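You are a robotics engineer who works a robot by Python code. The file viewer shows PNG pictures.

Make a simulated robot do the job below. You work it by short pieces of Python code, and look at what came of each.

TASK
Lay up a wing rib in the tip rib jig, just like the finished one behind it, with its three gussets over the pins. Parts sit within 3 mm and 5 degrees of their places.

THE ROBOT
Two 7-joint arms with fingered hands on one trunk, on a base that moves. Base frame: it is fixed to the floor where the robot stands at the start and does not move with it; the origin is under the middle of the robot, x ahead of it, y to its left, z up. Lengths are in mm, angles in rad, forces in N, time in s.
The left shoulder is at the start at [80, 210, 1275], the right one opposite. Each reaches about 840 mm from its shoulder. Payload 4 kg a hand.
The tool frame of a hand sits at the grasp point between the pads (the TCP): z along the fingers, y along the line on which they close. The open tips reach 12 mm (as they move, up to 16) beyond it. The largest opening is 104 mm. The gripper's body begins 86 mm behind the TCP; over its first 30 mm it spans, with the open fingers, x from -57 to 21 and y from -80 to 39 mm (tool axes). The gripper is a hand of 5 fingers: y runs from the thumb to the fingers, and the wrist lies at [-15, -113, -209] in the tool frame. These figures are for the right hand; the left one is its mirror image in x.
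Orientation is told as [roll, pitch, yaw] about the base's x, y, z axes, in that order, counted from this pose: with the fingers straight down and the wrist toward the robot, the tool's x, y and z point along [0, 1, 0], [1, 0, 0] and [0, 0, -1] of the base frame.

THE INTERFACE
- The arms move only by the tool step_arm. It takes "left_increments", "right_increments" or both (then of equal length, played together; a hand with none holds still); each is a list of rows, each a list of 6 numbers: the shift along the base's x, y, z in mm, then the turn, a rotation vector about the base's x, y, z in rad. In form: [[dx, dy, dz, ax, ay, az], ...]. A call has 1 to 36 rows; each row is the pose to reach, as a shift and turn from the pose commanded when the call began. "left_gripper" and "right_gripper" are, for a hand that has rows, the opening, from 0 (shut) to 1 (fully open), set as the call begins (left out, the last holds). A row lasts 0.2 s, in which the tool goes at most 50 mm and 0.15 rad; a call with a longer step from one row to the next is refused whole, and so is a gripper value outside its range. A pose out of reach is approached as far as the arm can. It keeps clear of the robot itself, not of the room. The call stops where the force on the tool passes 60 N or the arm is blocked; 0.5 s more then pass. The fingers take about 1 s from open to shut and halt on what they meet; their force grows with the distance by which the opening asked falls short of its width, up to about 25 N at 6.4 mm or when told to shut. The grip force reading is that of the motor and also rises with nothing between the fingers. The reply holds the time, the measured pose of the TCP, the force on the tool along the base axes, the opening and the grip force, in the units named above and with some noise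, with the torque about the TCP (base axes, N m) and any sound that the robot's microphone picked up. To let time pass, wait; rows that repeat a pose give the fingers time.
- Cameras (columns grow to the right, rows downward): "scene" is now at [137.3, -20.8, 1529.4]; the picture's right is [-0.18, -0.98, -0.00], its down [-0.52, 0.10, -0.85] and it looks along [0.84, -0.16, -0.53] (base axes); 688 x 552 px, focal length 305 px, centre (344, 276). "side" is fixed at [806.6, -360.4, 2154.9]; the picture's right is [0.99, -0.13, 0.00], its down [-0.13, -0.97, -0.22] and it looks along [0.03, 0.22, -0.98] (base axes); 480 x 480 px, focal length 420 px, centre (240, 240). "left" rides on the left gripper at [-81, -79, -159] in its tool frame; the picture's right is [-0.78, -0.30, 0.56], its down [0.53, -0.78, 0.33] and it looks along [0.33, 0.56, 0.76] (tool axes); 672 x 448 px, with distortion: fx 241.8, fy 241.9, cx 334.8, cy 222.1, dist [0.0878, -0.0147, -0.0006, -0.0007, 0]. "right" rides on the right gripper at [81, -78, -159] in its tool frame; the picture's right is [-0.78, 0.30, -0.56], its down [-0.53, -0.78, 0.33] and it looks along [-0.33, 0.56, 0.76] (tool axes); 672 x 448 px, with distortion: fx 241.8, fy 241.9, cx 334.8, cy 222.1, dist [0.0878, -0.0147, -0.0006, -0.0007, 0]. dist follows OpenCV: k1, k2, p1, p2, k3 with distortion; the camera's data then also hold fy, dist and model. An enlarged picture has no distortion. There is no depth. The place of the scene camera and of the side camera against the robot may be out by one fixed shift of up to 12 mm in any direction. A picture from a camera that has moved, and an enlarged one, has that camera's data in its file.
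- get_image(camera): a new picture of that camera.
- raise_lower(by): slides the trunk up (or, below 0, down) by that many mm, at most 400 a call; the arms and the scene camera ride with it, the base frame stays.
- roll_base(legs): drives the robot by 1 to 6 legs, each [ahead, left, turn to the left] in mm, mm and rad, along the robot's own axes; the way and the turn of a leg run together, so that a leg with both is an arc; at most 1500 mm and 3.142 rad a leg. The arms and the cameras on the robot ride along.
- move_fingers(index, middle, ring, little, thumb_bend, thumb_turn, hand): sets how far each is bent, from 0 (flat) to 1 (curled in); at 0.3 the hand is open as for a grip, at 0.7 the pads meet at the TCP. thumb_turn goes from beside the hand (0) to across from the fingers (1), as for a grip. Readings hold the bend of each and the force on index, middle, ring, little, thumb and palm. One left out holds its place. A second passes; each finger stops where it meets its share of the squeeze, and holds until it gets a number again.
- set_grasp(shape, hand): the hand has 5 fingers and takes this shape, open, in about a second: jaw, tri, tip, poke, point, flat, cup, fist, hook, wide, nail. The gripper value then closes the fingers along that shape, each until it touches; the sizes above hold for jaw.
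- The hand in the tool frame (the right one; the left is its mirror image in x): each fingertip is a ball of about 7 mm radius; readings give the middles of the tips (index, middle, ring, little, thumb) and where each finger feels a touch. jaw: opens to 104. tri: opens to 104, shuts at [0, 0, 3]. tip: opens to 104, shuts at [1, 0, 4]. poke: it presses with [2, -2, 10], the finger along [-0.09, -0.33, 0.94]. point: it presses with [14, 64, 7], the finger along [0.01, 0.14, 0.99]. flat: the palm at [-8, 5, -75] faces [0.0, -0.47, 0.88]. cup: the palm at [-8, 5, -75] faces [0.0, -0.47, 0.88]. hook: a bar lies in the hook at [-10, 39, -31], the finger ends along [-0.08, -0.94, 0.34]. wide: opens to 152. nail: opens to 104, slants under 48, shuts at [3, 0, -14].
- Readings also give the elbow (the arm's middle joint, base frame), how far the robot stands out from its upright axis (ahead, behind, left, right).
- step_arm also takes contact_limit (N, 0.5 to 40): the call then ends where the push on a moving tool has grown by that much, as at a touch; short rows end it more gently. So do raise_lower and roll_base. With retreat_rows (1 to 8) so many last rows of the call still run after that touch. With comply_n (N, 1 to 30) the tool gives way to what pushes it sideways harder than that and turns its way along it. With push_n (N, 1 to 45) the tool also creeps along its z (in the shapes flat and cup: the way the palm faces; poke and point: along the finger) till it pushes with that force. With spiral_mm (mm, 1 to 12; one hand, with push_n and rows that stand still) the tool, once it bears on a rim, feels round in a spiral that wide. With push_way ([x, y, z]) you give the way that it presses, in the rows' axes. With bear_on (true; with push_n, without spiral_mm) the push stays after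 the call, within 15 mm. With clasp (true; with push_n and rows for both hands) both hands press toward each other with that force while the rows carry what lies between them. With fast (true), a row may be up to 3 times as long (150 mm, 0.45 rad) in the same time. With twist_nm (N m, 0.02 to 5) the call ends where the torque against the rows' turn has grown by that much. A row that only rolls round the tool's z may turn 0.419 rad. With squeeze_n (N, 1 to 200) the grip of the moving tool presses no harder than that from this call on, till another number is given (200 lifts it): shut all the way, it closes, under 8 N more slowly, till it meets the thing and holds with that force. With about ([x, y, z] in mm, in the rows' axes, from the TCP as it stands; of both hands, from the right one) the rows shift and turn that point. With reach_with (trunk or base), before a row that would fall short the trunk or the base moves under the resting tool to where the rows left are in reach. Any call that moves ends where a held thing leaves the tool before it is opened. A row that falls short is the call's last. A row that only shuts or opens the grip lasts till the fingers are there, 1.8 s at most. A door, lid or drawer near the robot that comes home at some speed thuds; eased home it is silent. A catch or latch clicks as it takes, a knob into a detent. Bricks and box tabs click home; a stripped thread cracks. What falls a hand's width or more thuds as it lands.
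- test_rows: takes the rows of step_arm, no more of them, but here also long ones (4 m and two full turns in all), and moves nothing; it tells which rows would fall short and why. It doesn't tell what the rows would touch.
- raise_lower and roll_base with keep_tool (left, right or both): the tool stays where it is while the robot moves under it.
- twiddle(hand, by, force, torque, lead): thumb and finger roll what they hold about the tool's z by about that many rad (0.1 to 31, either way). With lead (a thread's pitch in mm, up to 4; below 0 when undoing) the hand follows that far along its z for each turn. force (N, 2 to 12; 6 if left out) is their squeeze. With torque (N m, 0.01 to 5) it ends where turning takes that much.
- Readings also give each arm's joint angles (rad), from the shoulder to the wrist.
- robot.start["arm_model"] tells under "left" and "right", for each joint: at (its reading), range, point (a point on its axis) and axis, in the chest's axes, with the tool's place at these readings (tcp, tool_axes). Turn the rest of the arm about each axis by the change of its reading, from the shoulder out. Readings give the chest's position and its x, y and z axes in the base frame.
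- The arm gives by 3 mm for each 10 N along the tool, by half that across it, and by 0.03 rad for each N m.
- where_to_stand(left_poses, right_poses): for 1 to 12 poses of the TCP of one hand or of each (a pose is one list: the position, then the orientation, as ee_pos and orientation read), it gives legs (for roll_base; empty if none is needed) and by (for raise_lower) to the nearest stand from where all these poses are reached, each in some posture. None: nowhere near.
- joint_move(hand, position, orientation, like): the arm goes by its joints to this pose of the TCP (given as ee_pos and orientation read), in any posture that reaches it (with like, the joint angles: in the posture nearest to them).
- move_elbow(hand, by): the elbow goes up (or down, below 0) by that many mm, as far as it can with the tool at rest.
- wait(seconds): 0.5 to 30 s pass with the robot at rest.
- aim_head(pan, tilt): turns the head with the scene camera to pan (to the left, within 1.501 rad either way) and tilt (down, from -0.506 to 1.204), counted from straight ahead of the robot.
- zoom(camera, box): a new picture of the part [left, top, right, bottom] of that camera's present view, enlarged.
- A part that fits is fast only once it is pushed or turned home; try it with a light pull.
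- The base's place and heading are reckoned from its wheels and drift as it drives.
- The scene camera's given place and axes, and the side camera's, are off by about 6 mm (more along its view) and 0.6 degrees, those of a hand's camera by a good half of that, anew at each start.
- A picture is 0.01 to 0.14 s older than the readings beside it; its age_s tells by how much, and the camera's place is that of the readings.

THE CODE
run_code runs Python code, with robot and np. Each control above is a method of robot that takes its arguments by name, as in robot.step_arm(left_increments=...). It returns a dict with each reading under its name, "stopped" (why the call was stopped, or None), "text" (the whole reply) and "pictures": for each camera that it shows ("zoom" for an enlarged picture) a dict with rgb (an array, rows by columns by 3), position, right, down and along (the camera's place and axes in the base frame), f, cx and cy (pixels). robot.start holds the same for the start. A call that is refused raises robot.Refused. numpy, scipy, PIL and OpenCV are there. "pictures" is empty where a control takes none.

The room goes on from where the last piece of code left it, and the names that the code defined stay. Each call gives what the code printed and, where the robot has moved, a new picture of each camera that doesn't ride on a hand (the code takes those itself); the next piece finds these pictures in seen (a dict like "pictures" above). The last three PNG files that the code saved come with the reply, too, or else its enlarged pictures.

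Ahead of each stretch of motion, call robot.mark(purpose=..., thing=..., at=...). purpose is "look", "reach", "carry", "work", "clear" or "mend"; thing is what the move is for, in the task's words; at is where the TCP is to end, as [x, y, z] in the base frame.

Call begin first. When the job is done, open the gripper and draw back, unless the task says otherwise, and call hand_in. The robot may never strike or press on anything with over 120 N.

Request:
begin()

```text
The code runs in /workdir/runs/start0.
time_s: 0.0
left_ee_pos: [506.3, 104.9, 1129.3]
left_orientation: [0.002, 0.001, -0.001]
left_wrist_force: [0.3, -0.8, -0.2]
left_ft_torque: [-0.01, 0.02, -0.01]
left_opening: 103.7
left_grasp_force: 0.1
left_shape: jaw
left_bend: [0.3, 0.3, 0.3, 0.3, 0.3, 0.97]
left_finger forces: [0.0, 0.1, 0.0, 0.0, 0.1, 0.0]
left_fingertips: [[-5.5, 57.4, 3.2], [11.0, 58.6, 4.2], [27.2, 60.0, 0.4], [43.6, 56.3, -18.8], [0.4, -59.1, 2.6]]
left_joint angles: [-0.524, 0.873, 0.302, 1.854, -0.419, -2.005, -0.065]
left_elbow: [265.5, 96.5, 1068.5]
right_ee_pos: [460.6, -237.0, 1181.7]
right_orientation: [-0.001, 0.001, -0.001]
right_wrist_force: [0.3, 0.4, -0.2]
right_ft_torque: [-0.01, 0.01, 0.0]
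right_opening: 103.6
right_grasp_force: 0.1
right_shape: jaw
right_bend: [0.3, 0.3, 0.3, 0.3, 0.3, 0.97]
right_finger forces: [0.1, 0.1, 0.0, 0.0, 0.0, 0.0]
right_fingertips: [[5.6, 58.5, 2.8], [-10.4, 58.8, 3.6], [-29.1, 58.6, 0.0], [-42.6, 57.0, -18.8], [0.0, -58.2, 2.3]]
right_joint angles: [0.801, 1.21, -0.717, 1.995, 0.922, -2.014, 0.611]
right_elbow: [263.9, -416.1, 1154.3]
trunk travel left (down, up): [-650.0, 190.0]
robot x, y, heading: [2.2, 0.7, 0.0]
stands out: [582.0, 270.0, 297.0, 494.0]
chest position: [3.4, -1.5, 1275.0]
chest axes: [[1.0, 0.0, -0.0026], [0.0, 1.0, 0.0009], [0.0026, -0.0009, 1.0]]
head pan, tilt: [-0.185, 0.55]
at 0 s; pictures: scene, side
```

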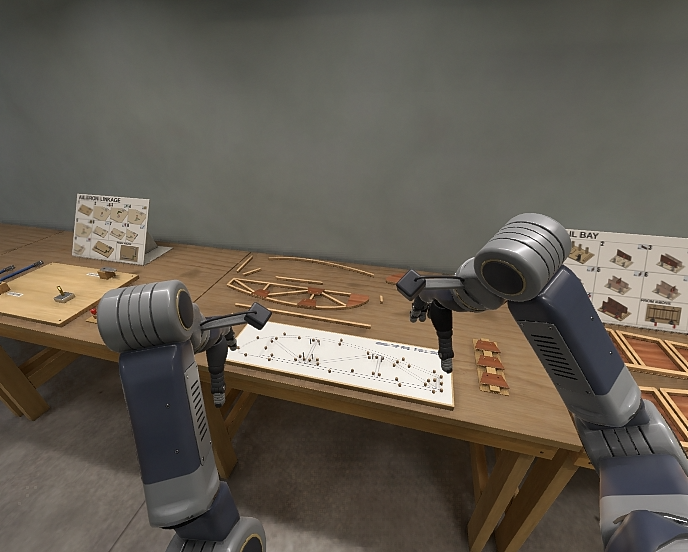

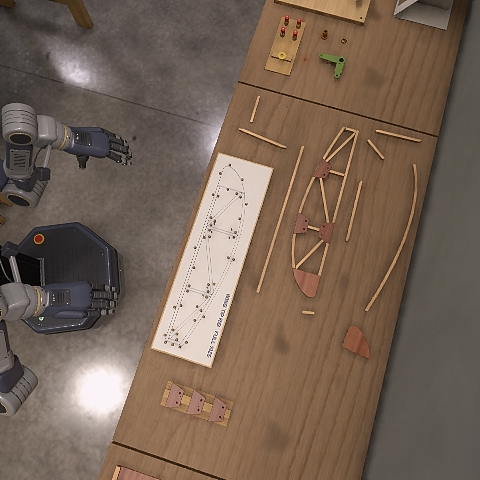

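```python
import pickle, os
from PIL import Image
print(robot.start.keys())
print(robot.start['pictures'].keys())
def save(p,name,scale=1):
    im=Image.fromarray(p['rgb'])
    if scale!=1: im=im.resize((int(im.width*scale),int(im.height*scale)),Image.LANCZOS)
    im.save(name)
r=robot.zoom(camera='side',box=[140,140,380,380])
print(r['text'])
print({k:(v if k!='rgb' else v.shape) for k,v in r['pictures']['zoom'].items()})
save(r['pictures']['zoom'],'a.png')
r=robot.zoom(camera='side',box=[220,80,440,300])
save(r['pictures']['zoom'],'b.png')
r=robot.zoom(camera='scene',box=[210,230,520,430])
save(r['pictures']['zoom'],'c.png')
print({k:(v if k!='rgb' else v.shape) for k,v in r['pictures']['zoom'].items()})
```

```text
dict_keys(['stopped', 'text', 'time_s', 'left_ee_pos', 'left_orientation', 'left_wrist_force', 'left_ft_torque', 'left_opening', 'left_grasp_force', 'left_shape', 'left_bend', 'left_finger forces', 'left_fingertips', 'left_joint angles', 'left_elbow', 'right_ee_pos', 'right_orientation', 'right_wrist_force', 'right_ft_torque', 'right_opening', 'right_grasp_force', 'right_shape', 'right_bend', 'right_finger forces', 'right_fingertips', 'right_joint angles', 'right_elbow', 'trunk travel left (down, up)', 'robot x, y, heading', 'stands out', 'chest position', 'chest axes', 'head pan, tilt', 'pictures', 'arm_model'])
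dict_keys(['scene', 'right', 'left', 'side'])
2.00 times; it has an f, cx and cy of its own
{'position': array([ 806.6, -360.4, 2154.9]), 'right': array([ 0.9914, -0.1309,  0.    ]), 'down': array([-0.1278, -0.9677, -0.2173]), 'along': array([ 0.0285,  0.2155, -0.9761]), 'f': 839.3, 'cx': 200.0, 'cy': 200.0, 'age_s': 0.075, 'rgb': (480, 480, 3)}
{'position': array([ 137.3,  -20.8, 1529.4]), 'right': array([-1.843e-01, -9.829e-01, -4.000e-04]), 'down': array([-0.5162,  0.0972, -0.8509]), 'along': array([ 0.8364, -0.1566, -0.5253]), 'f': 677.2, 'cx': 297.4, 'cy': 156.2, 'age_s': 0.026, 'rgb': (552, 688, 3)}
at 0 s; pictures: a.png, b.png, c.png
```

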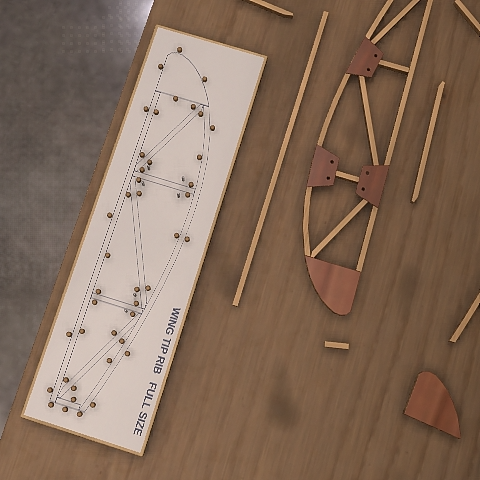

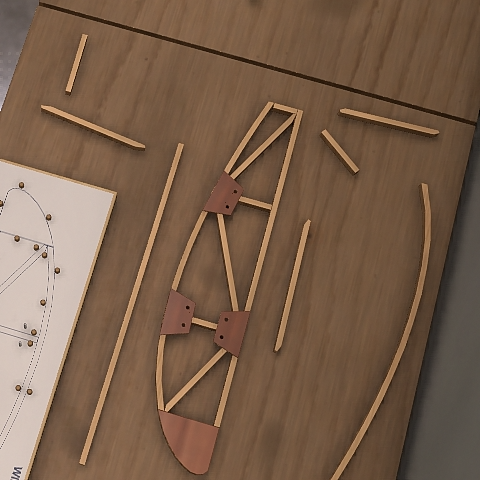

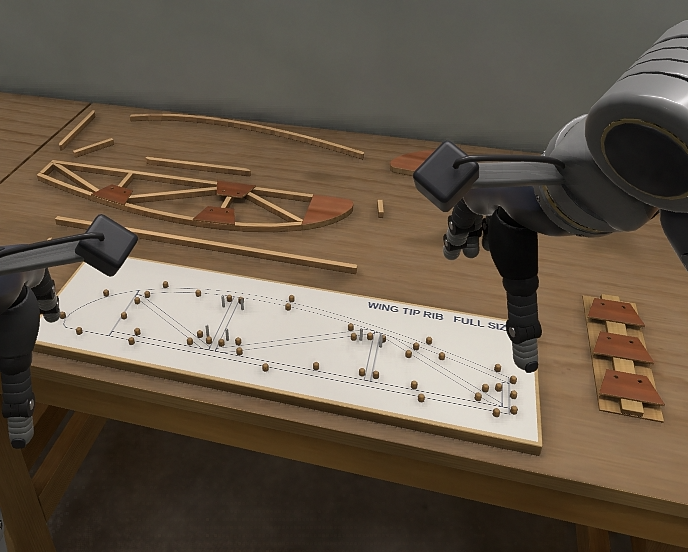

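```python
import cv2
def mosaic(cam,box,S=6):
    W,H={'side':(480,480),'scene':(688,552),'left':(672,448),'right':(672,448)}[cam]
    w,h=W/S,H/S
    x0,y0,x1,y1=box
    nx=int(np.ceil((x1-x0)/w)); ny=int(np.ceil((y1-y0)/h))
    out=None
    tiles=[]
    for j in range(ny):
        for i in range(nx):
            bx=[x0+i*w,y0+j*h,x0+(i+1)*w,y0+(j+1)*h]
            p=robot.zoom(camera=cam,box=bx)['pictures']['zoom']
            tiles.append(p)
    p0=tiles[0]
    out=np.zeros((ny*H+20,nx*W+20,3),np.uint8)
    for p in tiles:
        s=p0['f']/p['f']
        M=np.array([[s,0,p0['cx']-s*p['cx']],[0,s,p0['cy']-s*p['cy']]])
        wv=cv2.warpAffine(p['rgb'],M,(out.shape[1],out.shape[0]),flags=cv2.INTER_LINEAR,borderMode=cv2.BORDER_REPLICATE)
        m=cv2.warpAffine(np.ones(p['rgb'].shape[:2],np.uint8),M,(out.shape[1],out.shape[0]),flags=cv2.INTER_NEAREST)
        out[m>0]=wv[m>0]
    q=dict(p0); q['rgb']=out
    print([(round(p['f'],1),round(p['cx'],1),round(p['cy'],1)) for p in tiles][:8])
    return q
side0=mosaic('side',[130,80,450,440])
save(side0,'side0.png')
print(side0['rgb'].shape)
scene0=mosaic('scene',[200,240,540,420])
save(scene0,'scene0.png')
print(scene0['rgb'].shape)
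pickle.dump((side0,scene0),open('m0.pkl','wb'))
```

```text
[(2517.9, 660.0, 960.0), (2517.9, 180.0, 960.0), (2517.9, -300.0, 960.0), (2517.9, -780.0, 960.0), (2517.9, 660.0, 480.0), (2517.9, 180.0, 480.0), (2517.9, -300.0, 480.0), (2517.9, -780.0, 480.0)]
(2420, 1940, 3)
[(1830.2, 863.7, 216.0), (1830.8, 176.0, 216.0), (1830.2, -511.7, 216.0), (1830.2, 863.7, -335.8), (1830.8, 176.0, -336.0), (1830.2, -511.7, -335.8)]
(1124, 2084, 3)
at 0 s; pictures: none, as the robot has not moved
```

View /workdir/runs/start0/side0.png

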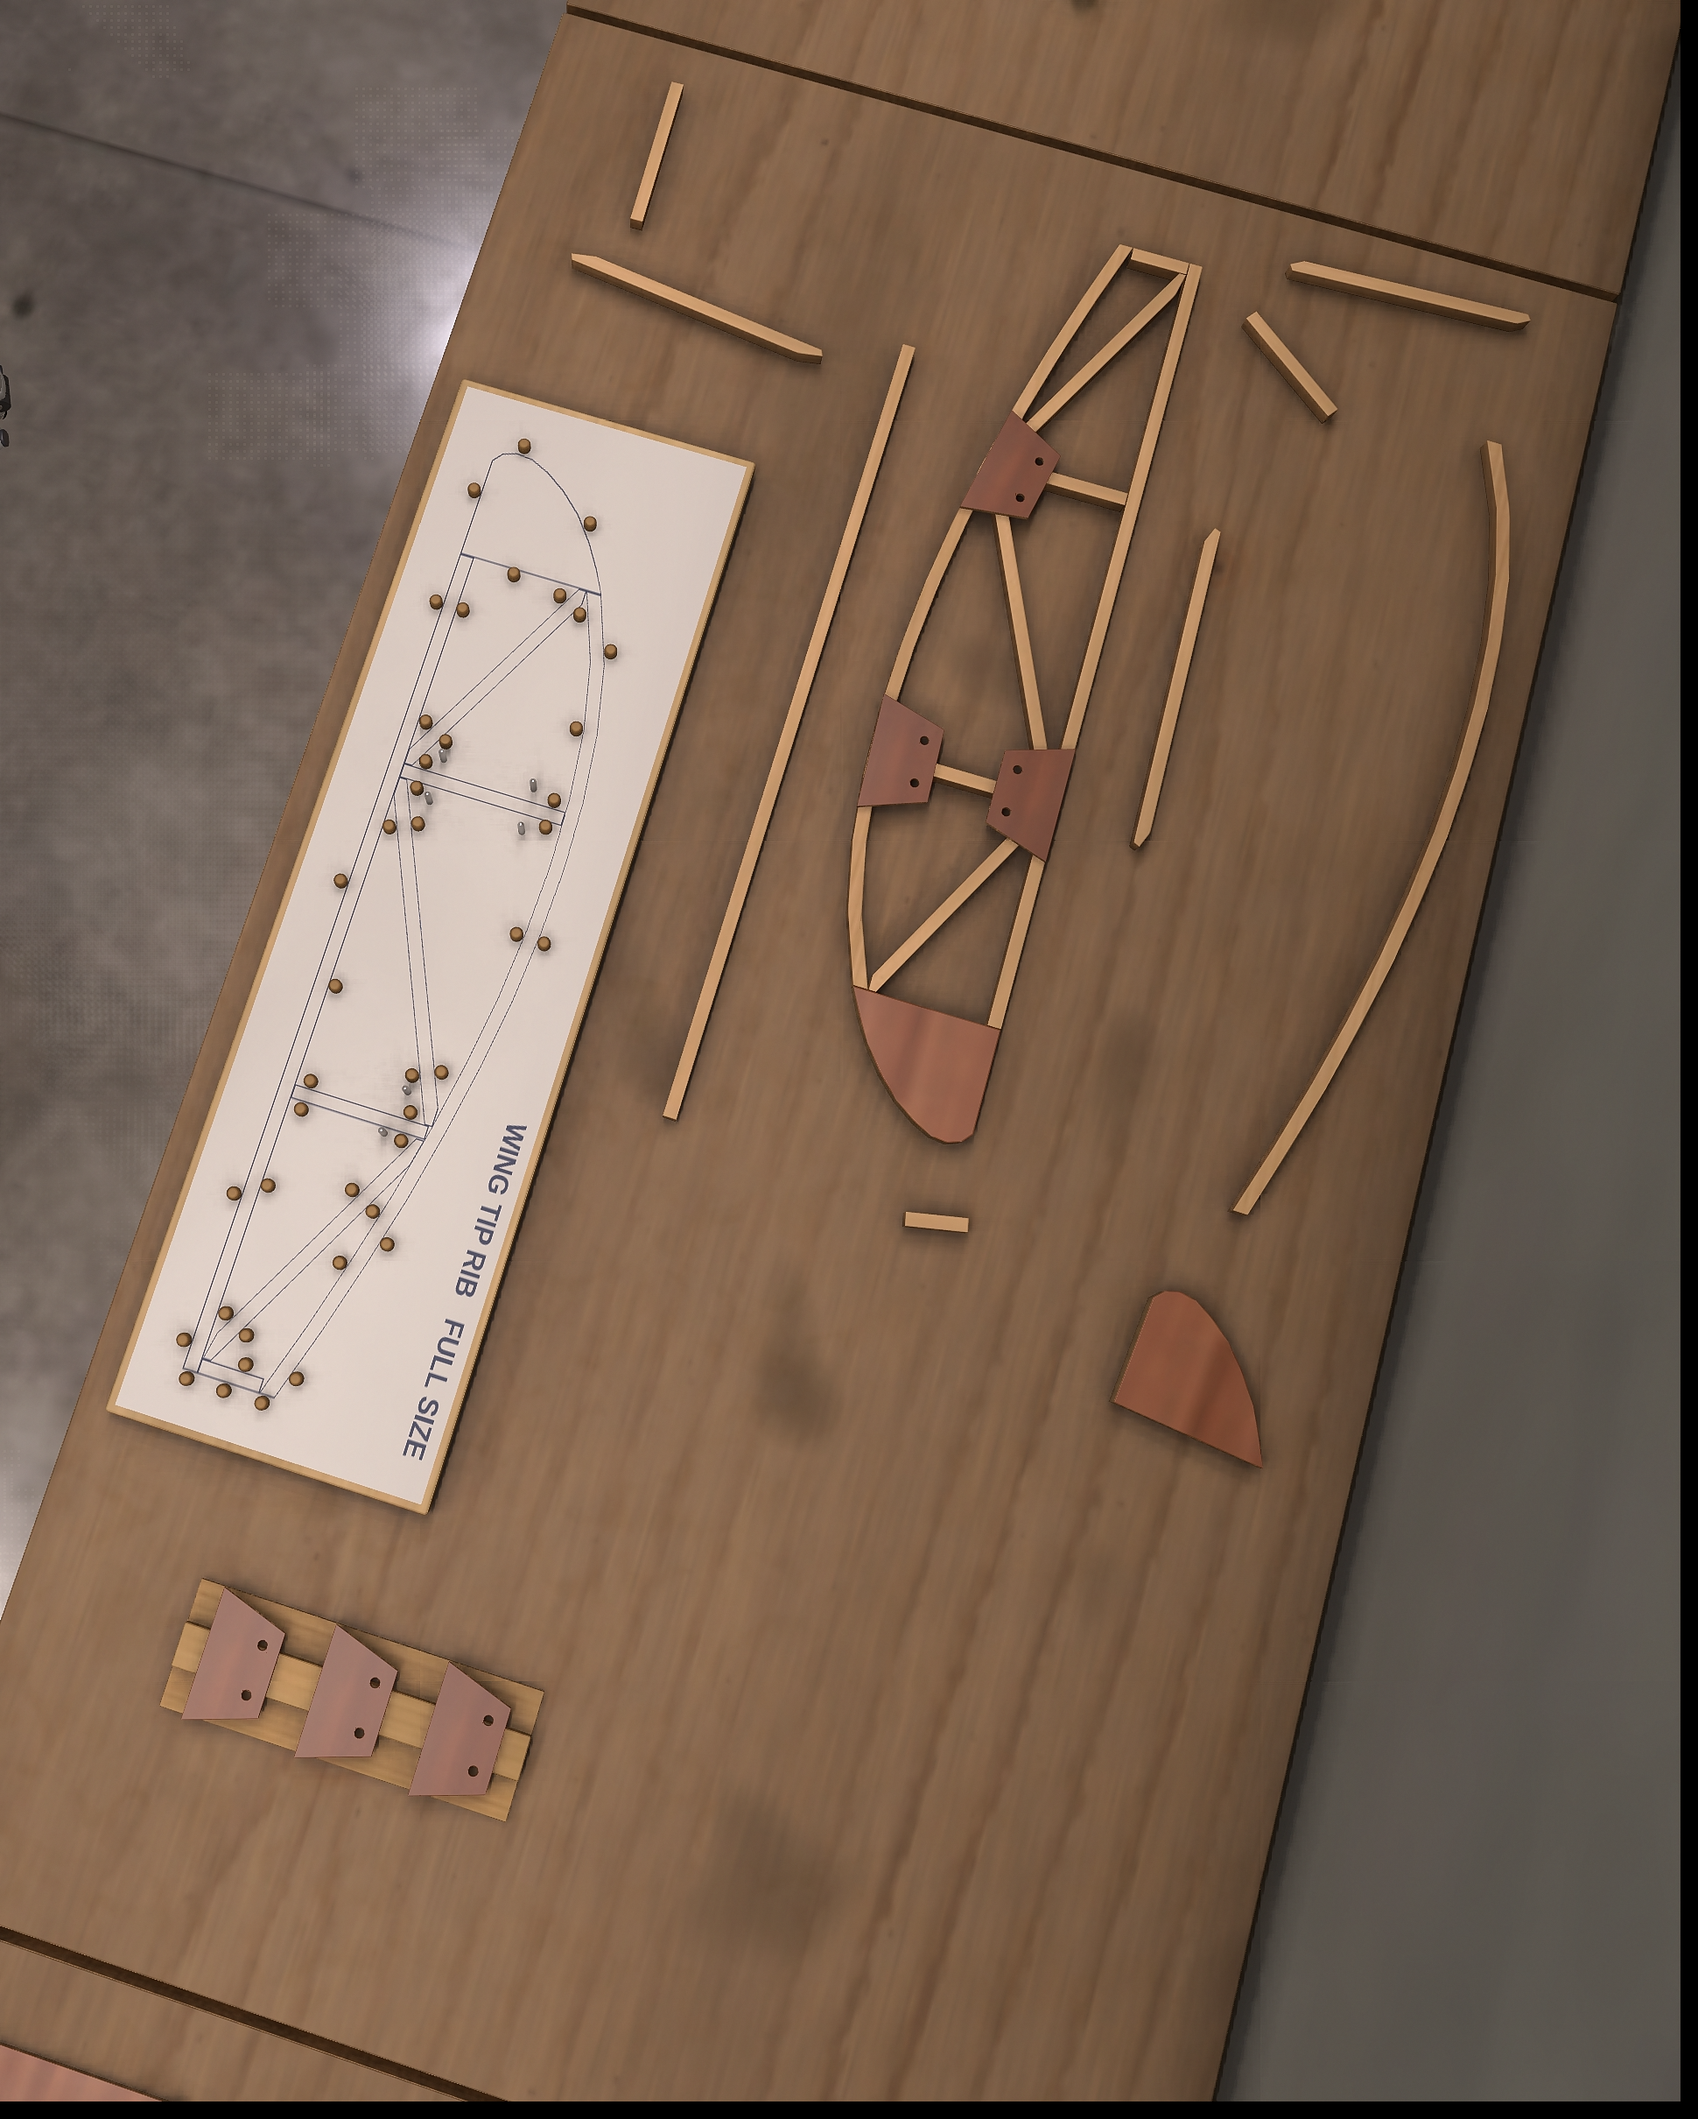

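View /workdir/runs/start0/scene0.png

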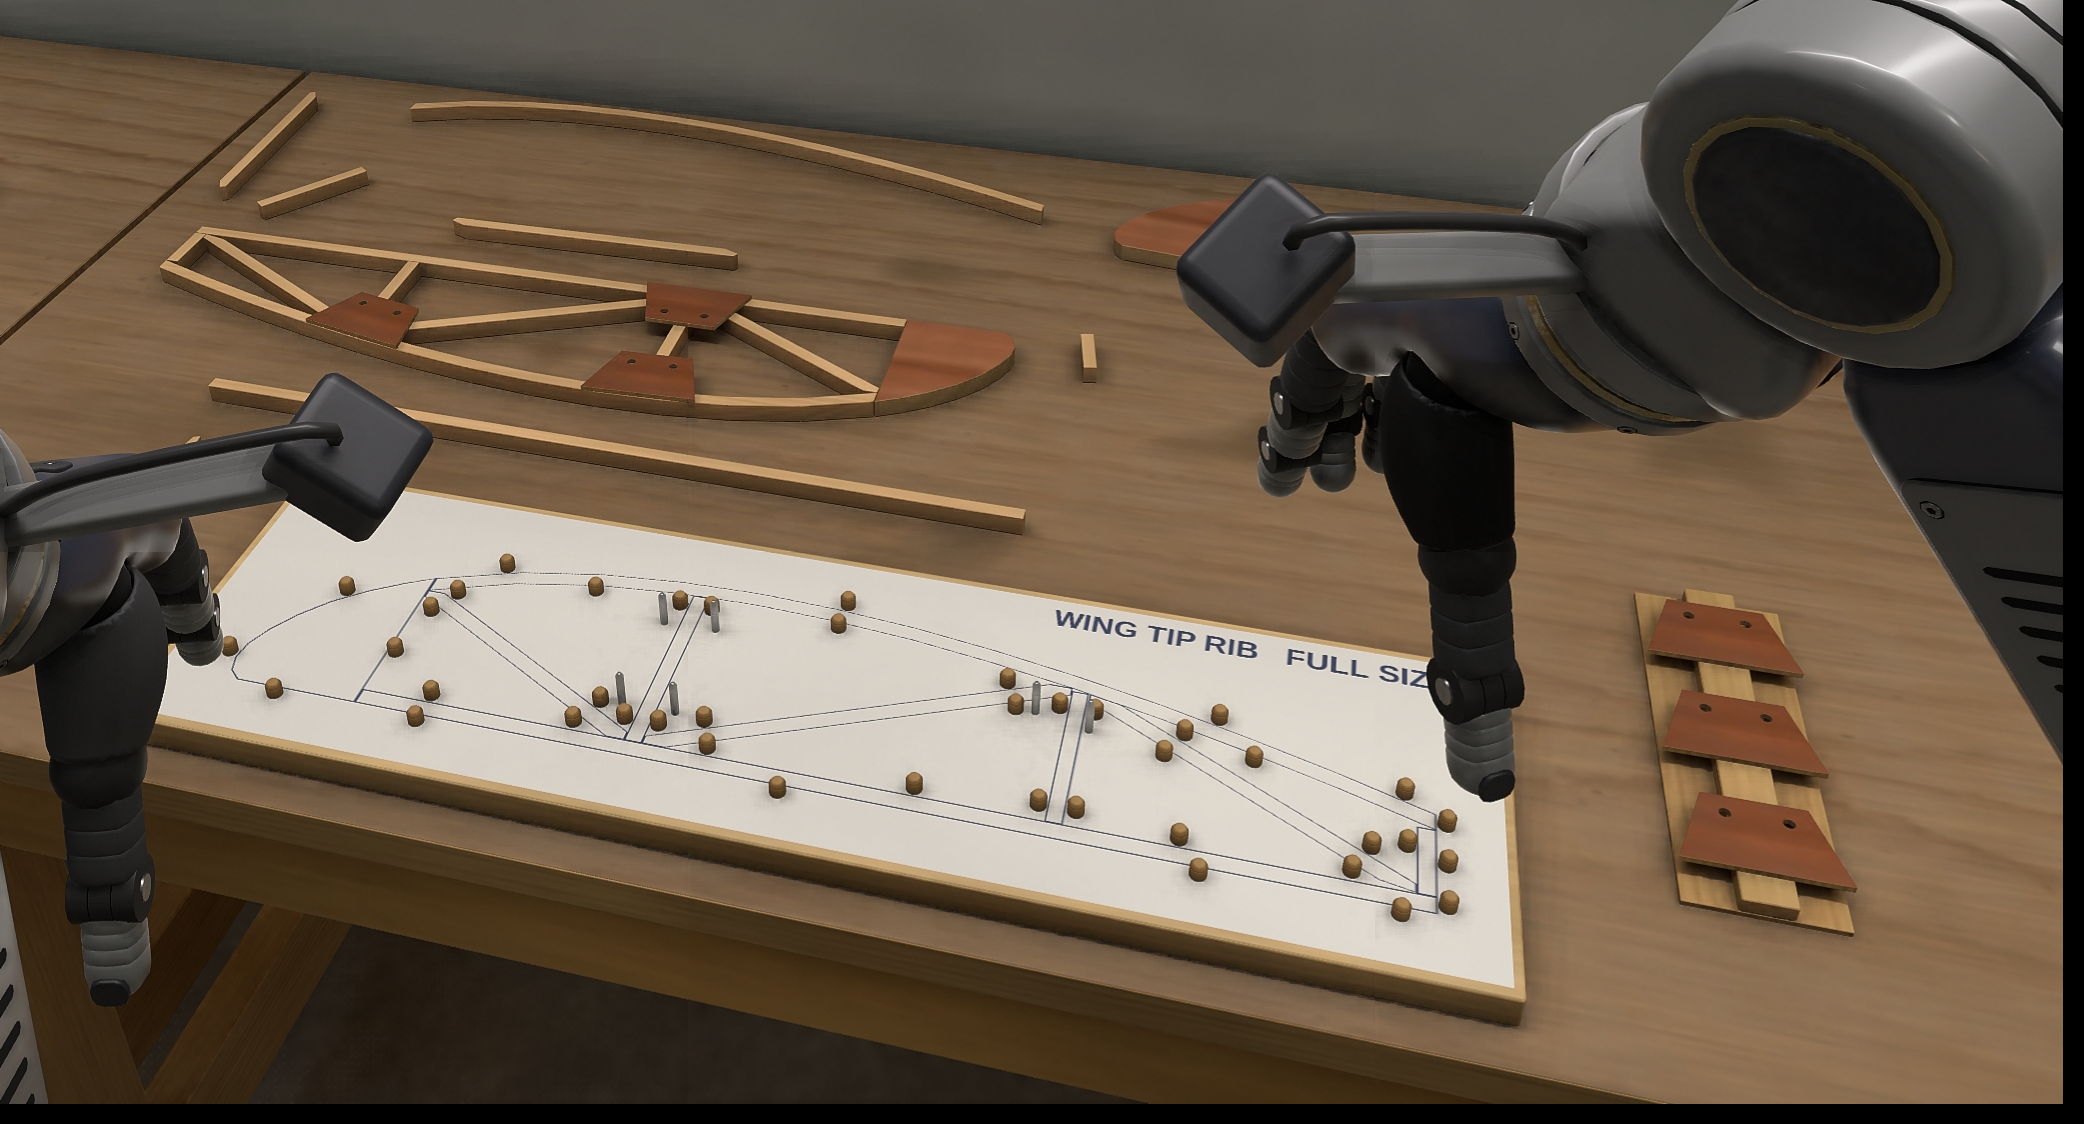

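```python
L0=robot.get_image(camera='left'); R0=robot.get_image(camera='right')
print(L0['text']);print(R0['text'])
for r in (L0,R0):
    for k,p in r['pictures'].items(): print(k,{a:(v if a!='rgb' else v.shape) for a,v in p.items()})
save(L0['pictures']['left'],'a.png',2); save(R0['pictures']['right'],'b.png',2)
print(robot.start['arm_model'])
```

```text
taken
taken
left {'position': array([ 426.3,   24.3, 1288.9]), 'right': array([-0.2982, -0.7758, -0.556 ]), 'down': array([-0.7771,  0.5356, -0.3306]), 'along': array([ 0.5542,  0.3334, -0.7626]), 'f': 241.8, 'cx': 334.8, 'cy': 222.1, 'fy': 241.9, 'dist': array([ 0.0878, -0.0147, -0.0006, -0.0007,  0.    ]), 'model': 'radial', 'age_s': 0.055, 'rgb': (448, 672, 3)}
right {'position': array([ 383.8, -155.5, 1339.4]), 'right': array([ 0.2964, -0.7758,  0.557 ]), 'down': array([-0.7771, -0.535 , -0.3315]), 'along': array([ 0.5552, -0.3346, -0.7614]), 'f': 241.8, 'cx': 334.8, 'cy': 222.1, 'fy': 241.9, 'dist': array([ 0.0878, -0.0147, -0.0006, -0.0007,  0.    ]), 'model': 'radial', 'age_s': 0.037, 'rgb': (448, 672, 3)}
{'left': {'at': [-0.52308, 0.87284, 0.30107, 1.85284, -0.41958, -2.00521, -0.0651], 'range': [[-1.8675, 1.8675], [-1.15192, 2.16421], [-2.56563, 2.56563], [0.03491, 2.56563], [-2.86234, 2.86234], [-2.00713, 2.00713], [-3.00197, 3.00197]], 'point': [[76.5, 211.3, 70.1], [76.6, 211.2, 0.1], [136.5, 176.7, -57.5], [262.7, 97.2, -206.7], [290.9, 110.5, -113.7], [385.9, 122.7, 66.4], [428.3, 122.7, 10.6]], 'axis': [[-0.0026, 0.0009, 1.0], [-0.4995, -0.8663, -0.0005], [-0.6654, 0.3833, 0.6405], [-0.3125, -0.9223, 0.2273], [-0.4659, -0.0597, -0.8828], [0.0517, -0.9979, 0.0402], [-0.6052, 0.0007, 0.796]], 'slides': [False, False, False, False, False, False, False], 'tcp': [500.3, 107.5, -142.4], 'tool_axes': [[0.0, 1.0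, -0.0008], [1.0, 0.0, 0.0043], [0.0043, -0.0008, -1.0]]}, 'right': {'at': [0.80128, 1.20969, -0.71698, 1.99439, 0.92118, -2.01446, 0.61087], 'range': [[-1.8675, 1.8675], [-1.15192, 2.16421], [-2.56563, 2.56563], [0.03491, 2.56563], [-2.86234, 2.86234], [-2.00713, 2.00713], [-3.00197, 3.00197]], 'point': [[76.4, -208.7, 70.5], [76.6, -208.8, 0.5], [135.3, -269.3, -31.1], [259.1, -415.8, -118.9], [273.5, -355.9, -42.6], [340.7, -249.9, 118.2], [383.0, -250.0, 62.5]], 'axis': [[0.0026, -0.0009, -1.0], [-0.7182, -0.6958, -0.0012], [0.6519, -0.6723, -0.3509], [-0.3814, -0.6906, 0.6144], [0.3296, 0.5194, 0.7884], [0.4569, -0.8185, 0.3482], [0.6047, -0.0013, -0.7965]], 'slides': [False, False, False, False, False, False, False], 'tcp': [454.9, -235.3, -90.6], 'tool_axes': [[-0.0001, 1.0, -0.0017], [1.0, 0.0001, 0.0036], [0.0036, -0.0017, -1.0]]}}
at 0 s; pictures: a.png, b.png
```

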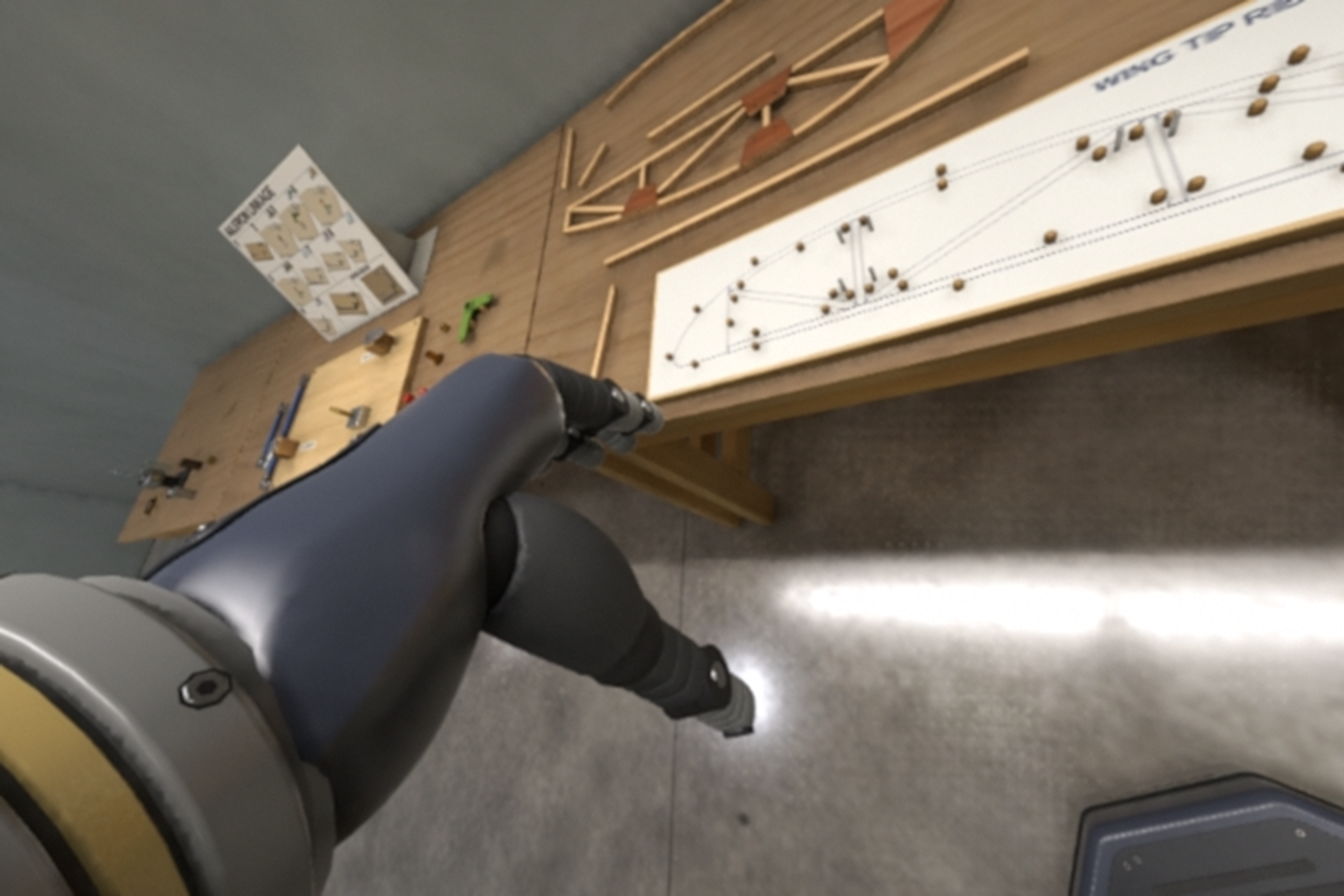

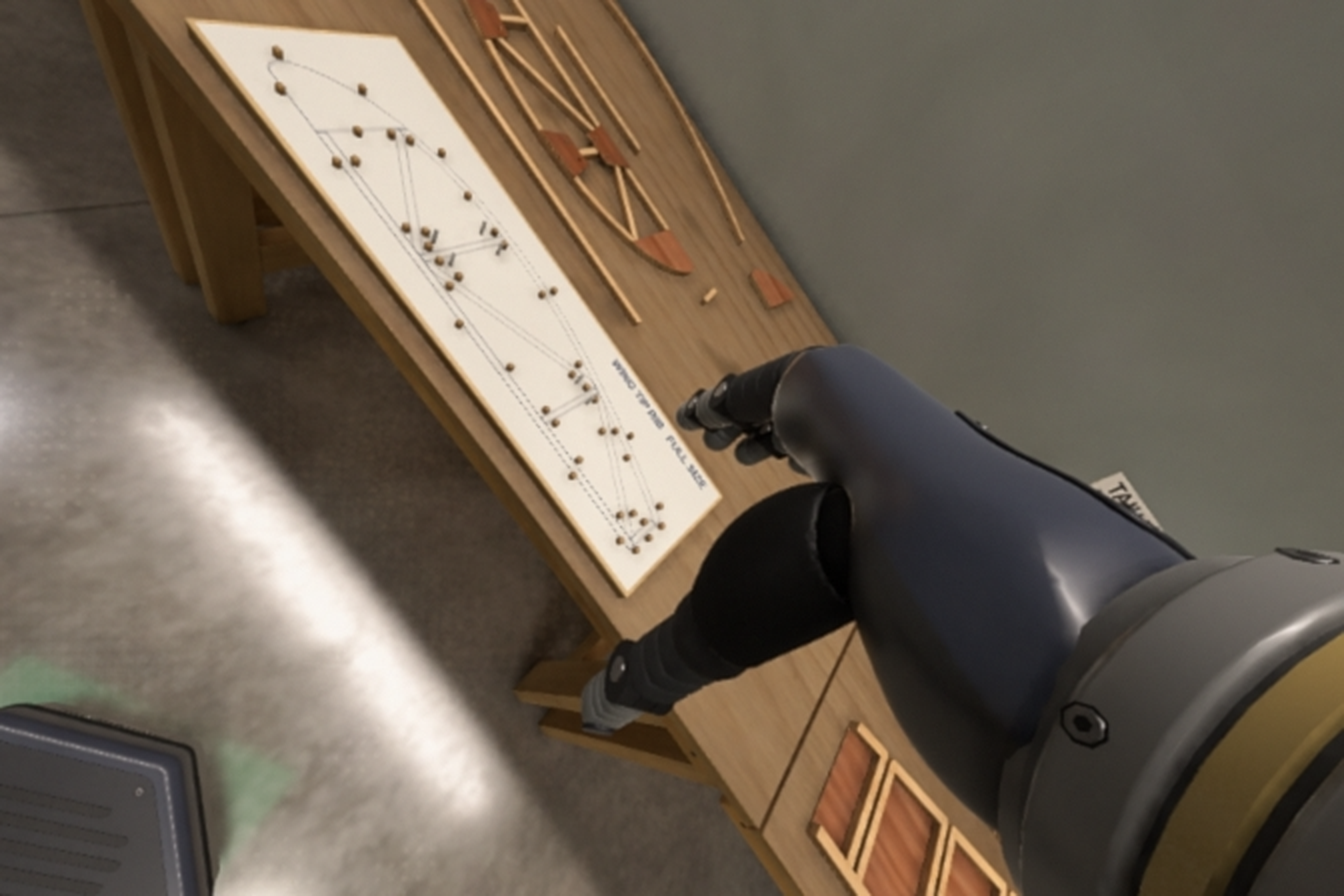

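```python
from scipy.spatial.transform import Rotation as Rot
from scipy.optimize import least_squares
def camR(p):
    R=np.array([p['right'],p['down'],p['along']],float)
    u,s,vt=np.linalg.svd(R); return u@vt
def ray(p,uv):
    uv=np.atleast_2d(np.array(uv,float))
    d=np.c_[(uv[:,0]+.5-p['cx'])/p['f'],(uv[:,1]+.5-p['cy'])/p['f'],np.ones(len(uv))]@camR(p)
    return d/np.linalg.norm(d,axis=1)[:,None]
def proj(p,X):
    X=np.atleast_2d(np.array(X,float)); c=(X-p['position'])@camR(p).T
    return np.c_[p['f']*c[:,0]/c[:,2]+p['cx']-.5,p['f']*c[:,1]/c[:,2]+p['cy']-.5]
def onz(p,uv,z):
    d=ray(p,uv); t=(z-p['position'][2])/d[:,2]; return p['position']+d*t[:,None]
def tri(obs):
    A=np.zeros((3,3));b=np.zeros(3)
    for p,uv in obs:
        d=ray(p,uv)[0]; M=np.eye(3)-np.outer(d,d); A+=M; b+=M@p['position']
    X=np.linalg.solve(A,b)
    return X,[float(np.linalg.norm(np.cross(X-p['position'],ray(p,uv)[0]))) for p,uv in obs]
k=1940/1728
np.set_printoptions(precision=2,suppress=True,linewidth=160)
for nm,a,b in [('paper corner',(117,1430),(1514,987)),('line nose',(470,564),(355,701)),('line nose top',(611,605),(436,579)),('line tail',(188,1392),(1437,912)),('lower cap end',(682,1137),(1025,514)),('upper end',(1262,1233),(1043,209)),('gusset hole',(250,1725),(1789,824)),('diag end',(1556,323),(315,94))]:
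    print(nm,tri([(side0,np.array(a)*k),(scene0,b)]))
for cam,box in (('left',[300,0,672,230]),('right',[80,0,400,310])):
    r=robot.zoom(camera=cam,box=box); p=r['pictures']['zoom']; print(r['text'],{a:(v if a!='rgb' else v.shape) for a,v in p.items()})
    save(p,cam+'_z.png')
```

```text
paper corner (array([ 544.69, -365.54,  877.08]), [1.7282684205377083, 1.728268420537681])
line nose (array([796.76, 106.98, 871.36]), [3.291328318952508, 3.291328318952572])
line nose top (array([877.59,  70.29, 869.67]), [3.6570836954890167, 3.6570836954889407])
line tail (array([ 584.82, -350.91,  875.87]), [1.0251648360158534, 1.0251648360160093])
lower cap end (array([ 875.9 , -248.07,  863.37]), [1.1664506056706445, 1.1664506056705775])
upper end (array([1197.24, -346.06,  855.16]), [2.301997589280537, 2.301997589280579])
gusset hole (array([ 601.71, -528.68,  871.23]), [2.0204413859675063, 2.0204413859674153])
diag end (array([1492.37,  179.22,  847.57]), [8.763300181061059, 8.763300181060915])
1.97 times; it has an f, cx and cy of its own {'position': array([ 426.3,   24.3, 1288.9]), 'right': array([-0.3 , -0.78, -0.56]), 'down': array([-0.78,  0.54, -0.33]), 'along': array([ 0.55,  0.33, -0.76]), 'f': 476.2, 'cx': 68.3, 'cy': 422.3, 'age_s': 0.055, 'rgb': (448, 672, 3)}
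1.52 times; it has an f, cx and cy of its own {'position': array([ 383.8, -155.5, 1339.4]), 'right': array([ 0.3 , -0.78,  0.56]), 'down': array([-0.78, -0.54, -0.33]), 'along': array([ 0.56, -0.33, -0.76]), 'f': 366.6, 'cx': 466.5, 'cy': 316.8, 'age_s': 0.037, 'rgb': (448, 672, 3)}
at 0 s; pictures: left_z.png, right_z.png
```

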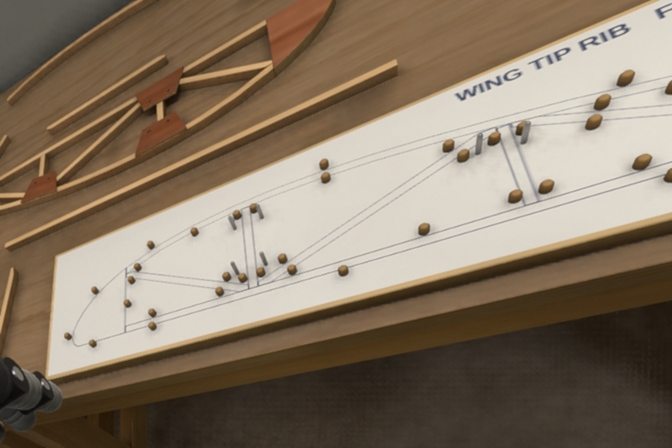

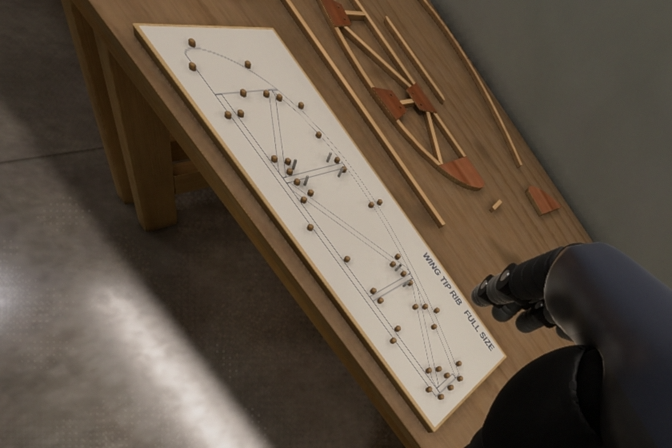

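```python
SZ={'side':(480,480),'scene':(688,552),'left':(672,448),'right':(672,448)}
def mosaic(cam,box,S=6,ov=0.9):
    W,H=SZ[cam]
    w,h=W/S,H/S
    x0,y0,x1,y1=box
    if cam in('side','scene'): ov=0.98
    nx=max(1,int(np.ceil((x1-x0-w)/(w*ov)-1e-6))+1); ny=max(1,int(np.ceil((y1-y0-h)/(h*ov)-1e-6))+1)
    xs=np.linspace(x0,max(x0,x1-w),nx); ys=np.linspace(y0,max(y0,y1-h),ny)
    tiles=[robot.zoom(camera=cam,box=[float(x),float(y),float(min(W,x+w)),float(min(H,y+h))])['pictures']['zoom'] for y in ys for x in xs]
    f=max(p['f'] for p in tiles)
    l=min(-p['cx']*f/p['f'] for p in tiles); t=min(-p['cy']*f/p['f'] for p in tiles)
    r=max((W-p['cx'])*f/p['f'] for p in tiles); b=max((H-p['cy'])*f/p['f'] for p in tiles)
    ow,oh=int(round(r-l)),int(round(b-t))
    out=np.zeros((oh,ow,3),np.uint8)
    for p in tiles:
        s=f/p['f']
        M=np.array([[s,0,-l-s*p['cx']+.5*s-.5],[0,s,-t-s*p['cy']+.5*s-.5]])
        wv=cv2.warpAffine(p['rgb'],M,(ow,oh),flags=cv2.INTER_CUBIC,borderMode=cv2.BORDER_REPLICATE)
        m=cv2.warpAffine(np.ones(p['rgb'].shape[:2],np.uint8),M,(ow,oh),flags=cv2.INTER_NEAREST)
        out[m>0]=wv[m>0]
    q=dict(tiles[0]); q.update(rgb=out,f=f,cx=-l,cy=-t)
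    for kk in('position','right','down','along'): q[kk]=np.mean([p[kk] for p in tiles],axis=0)
    return q
left0=mosaic('left',[310,0,672,215]); right0=mosaic('right',[85,0,400,305])
print(left0['rgb'].shape,right0['rgb'].shape)
def pegblobs(p,amin=40,amax=3000):
    a=p['rgb'].astype(float); s=(a[...,0]-a[...,2])/(a.sum(2)/3+10)
    g=a.mean(2)
    m=((s>0.38)&(g<165)).astype(np.uint8)
    m=cv2.morphologyEx(m,cv2.MORPH_OPEN,np.ones((3,3),np.uint8))
    n,lab,st,c=cv2.connectedComponentsWithStats(m)
    return np.array([[*c[i],st[i,4]] for i in range(1,n) if amin<st[i,4]<amax])
for p in (side0,scene0,left0,right0):
    b=pegblobs(p); print(len(b))
b=pegblobs(side0); print(b)
Image.fromarray(side0['rgb'][780:1020,400:720]).resize((1280,960),Image.LANCZOS).save('a.png')
Image.fromarray(scene0['rgb'][560:780,540:860]).resize((1280,880),Image.LANCZOS).save('b.png')
save(right0,'c.png',0.6)
```

```text
(1311, 2148, 3) (1874, 1927, 3)
43
58
47
112
[[ 598.6   509.08  206.  ]
 [ 541.39  559.48  211.  ]
 [ 673.64  597.81  204.  ]
 [ 586.53  655.7   203.  ]
 [ 639.25  679.95  208.  ]
 [ 497.84  686.99  206.  ]
 [ 528.29  696.04  208.  ]
 [ 661.87  701.76  206.  ]
 [ 697.33  743.84  205.  ]
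 [ 486.09  824.16  210.  ]
 [ 657.9   831.86  210.  ]
 [ 508.84  846.5   204.  ]
 [ 485.96  869.4   203.  ]
 [ 475.89  899.57  203.  ]
 [ 632.8   913.57  200.  ]
 [ 477.15  940.23  207.  ]
 [ 444.35  943.78  206.  ]
 [ 622.92  944.03  210.  ]
 [ 388.9  1005.51  206.  ]
 [ 589.73 1066.53  203.  ]
 [ 621.09 1077.44  201.  ]
 [ 382.79 1125.58  206.  ]
 [ 503.86 1224.14  203.  ]
 [ 470.4  1227.73  203.  ]
 [ 354.58 1234.31  207.  ]
 [ 343.59 1266.5   208.  ]
 [ 468.41 1269.78  201.  ]
 [ 457.76 1302.43  203.  ]
 [ 305.56 1353.45  212.  ]
 [ 401.75 1358.43  207.  ]
 [ 266.87 1362.55  222.  ]
 [ 425.38 1382.99  202.  ]
 [ 441.71 1420.57  207.  ]
 [ 387.62 1441.63  210.  ]
 [ 257.75 1499.32  220.  ]
 [ 281.05 1524.52  224.  ]
 [ 209.86 1529.59  229.  ]
 [ 280.19 1557.9   217.  ]
 [ 212.74 1574.08  232.  ]
 [ 338.11 1574.32  225.  ]
 [ 255.2  1587.62  223.  ]
 [ 298.91 1601.9   229.  ]
 [ 404.   1888.39  103.  ]]
at 0 s; pictures: a.png, b.png, c.png
```

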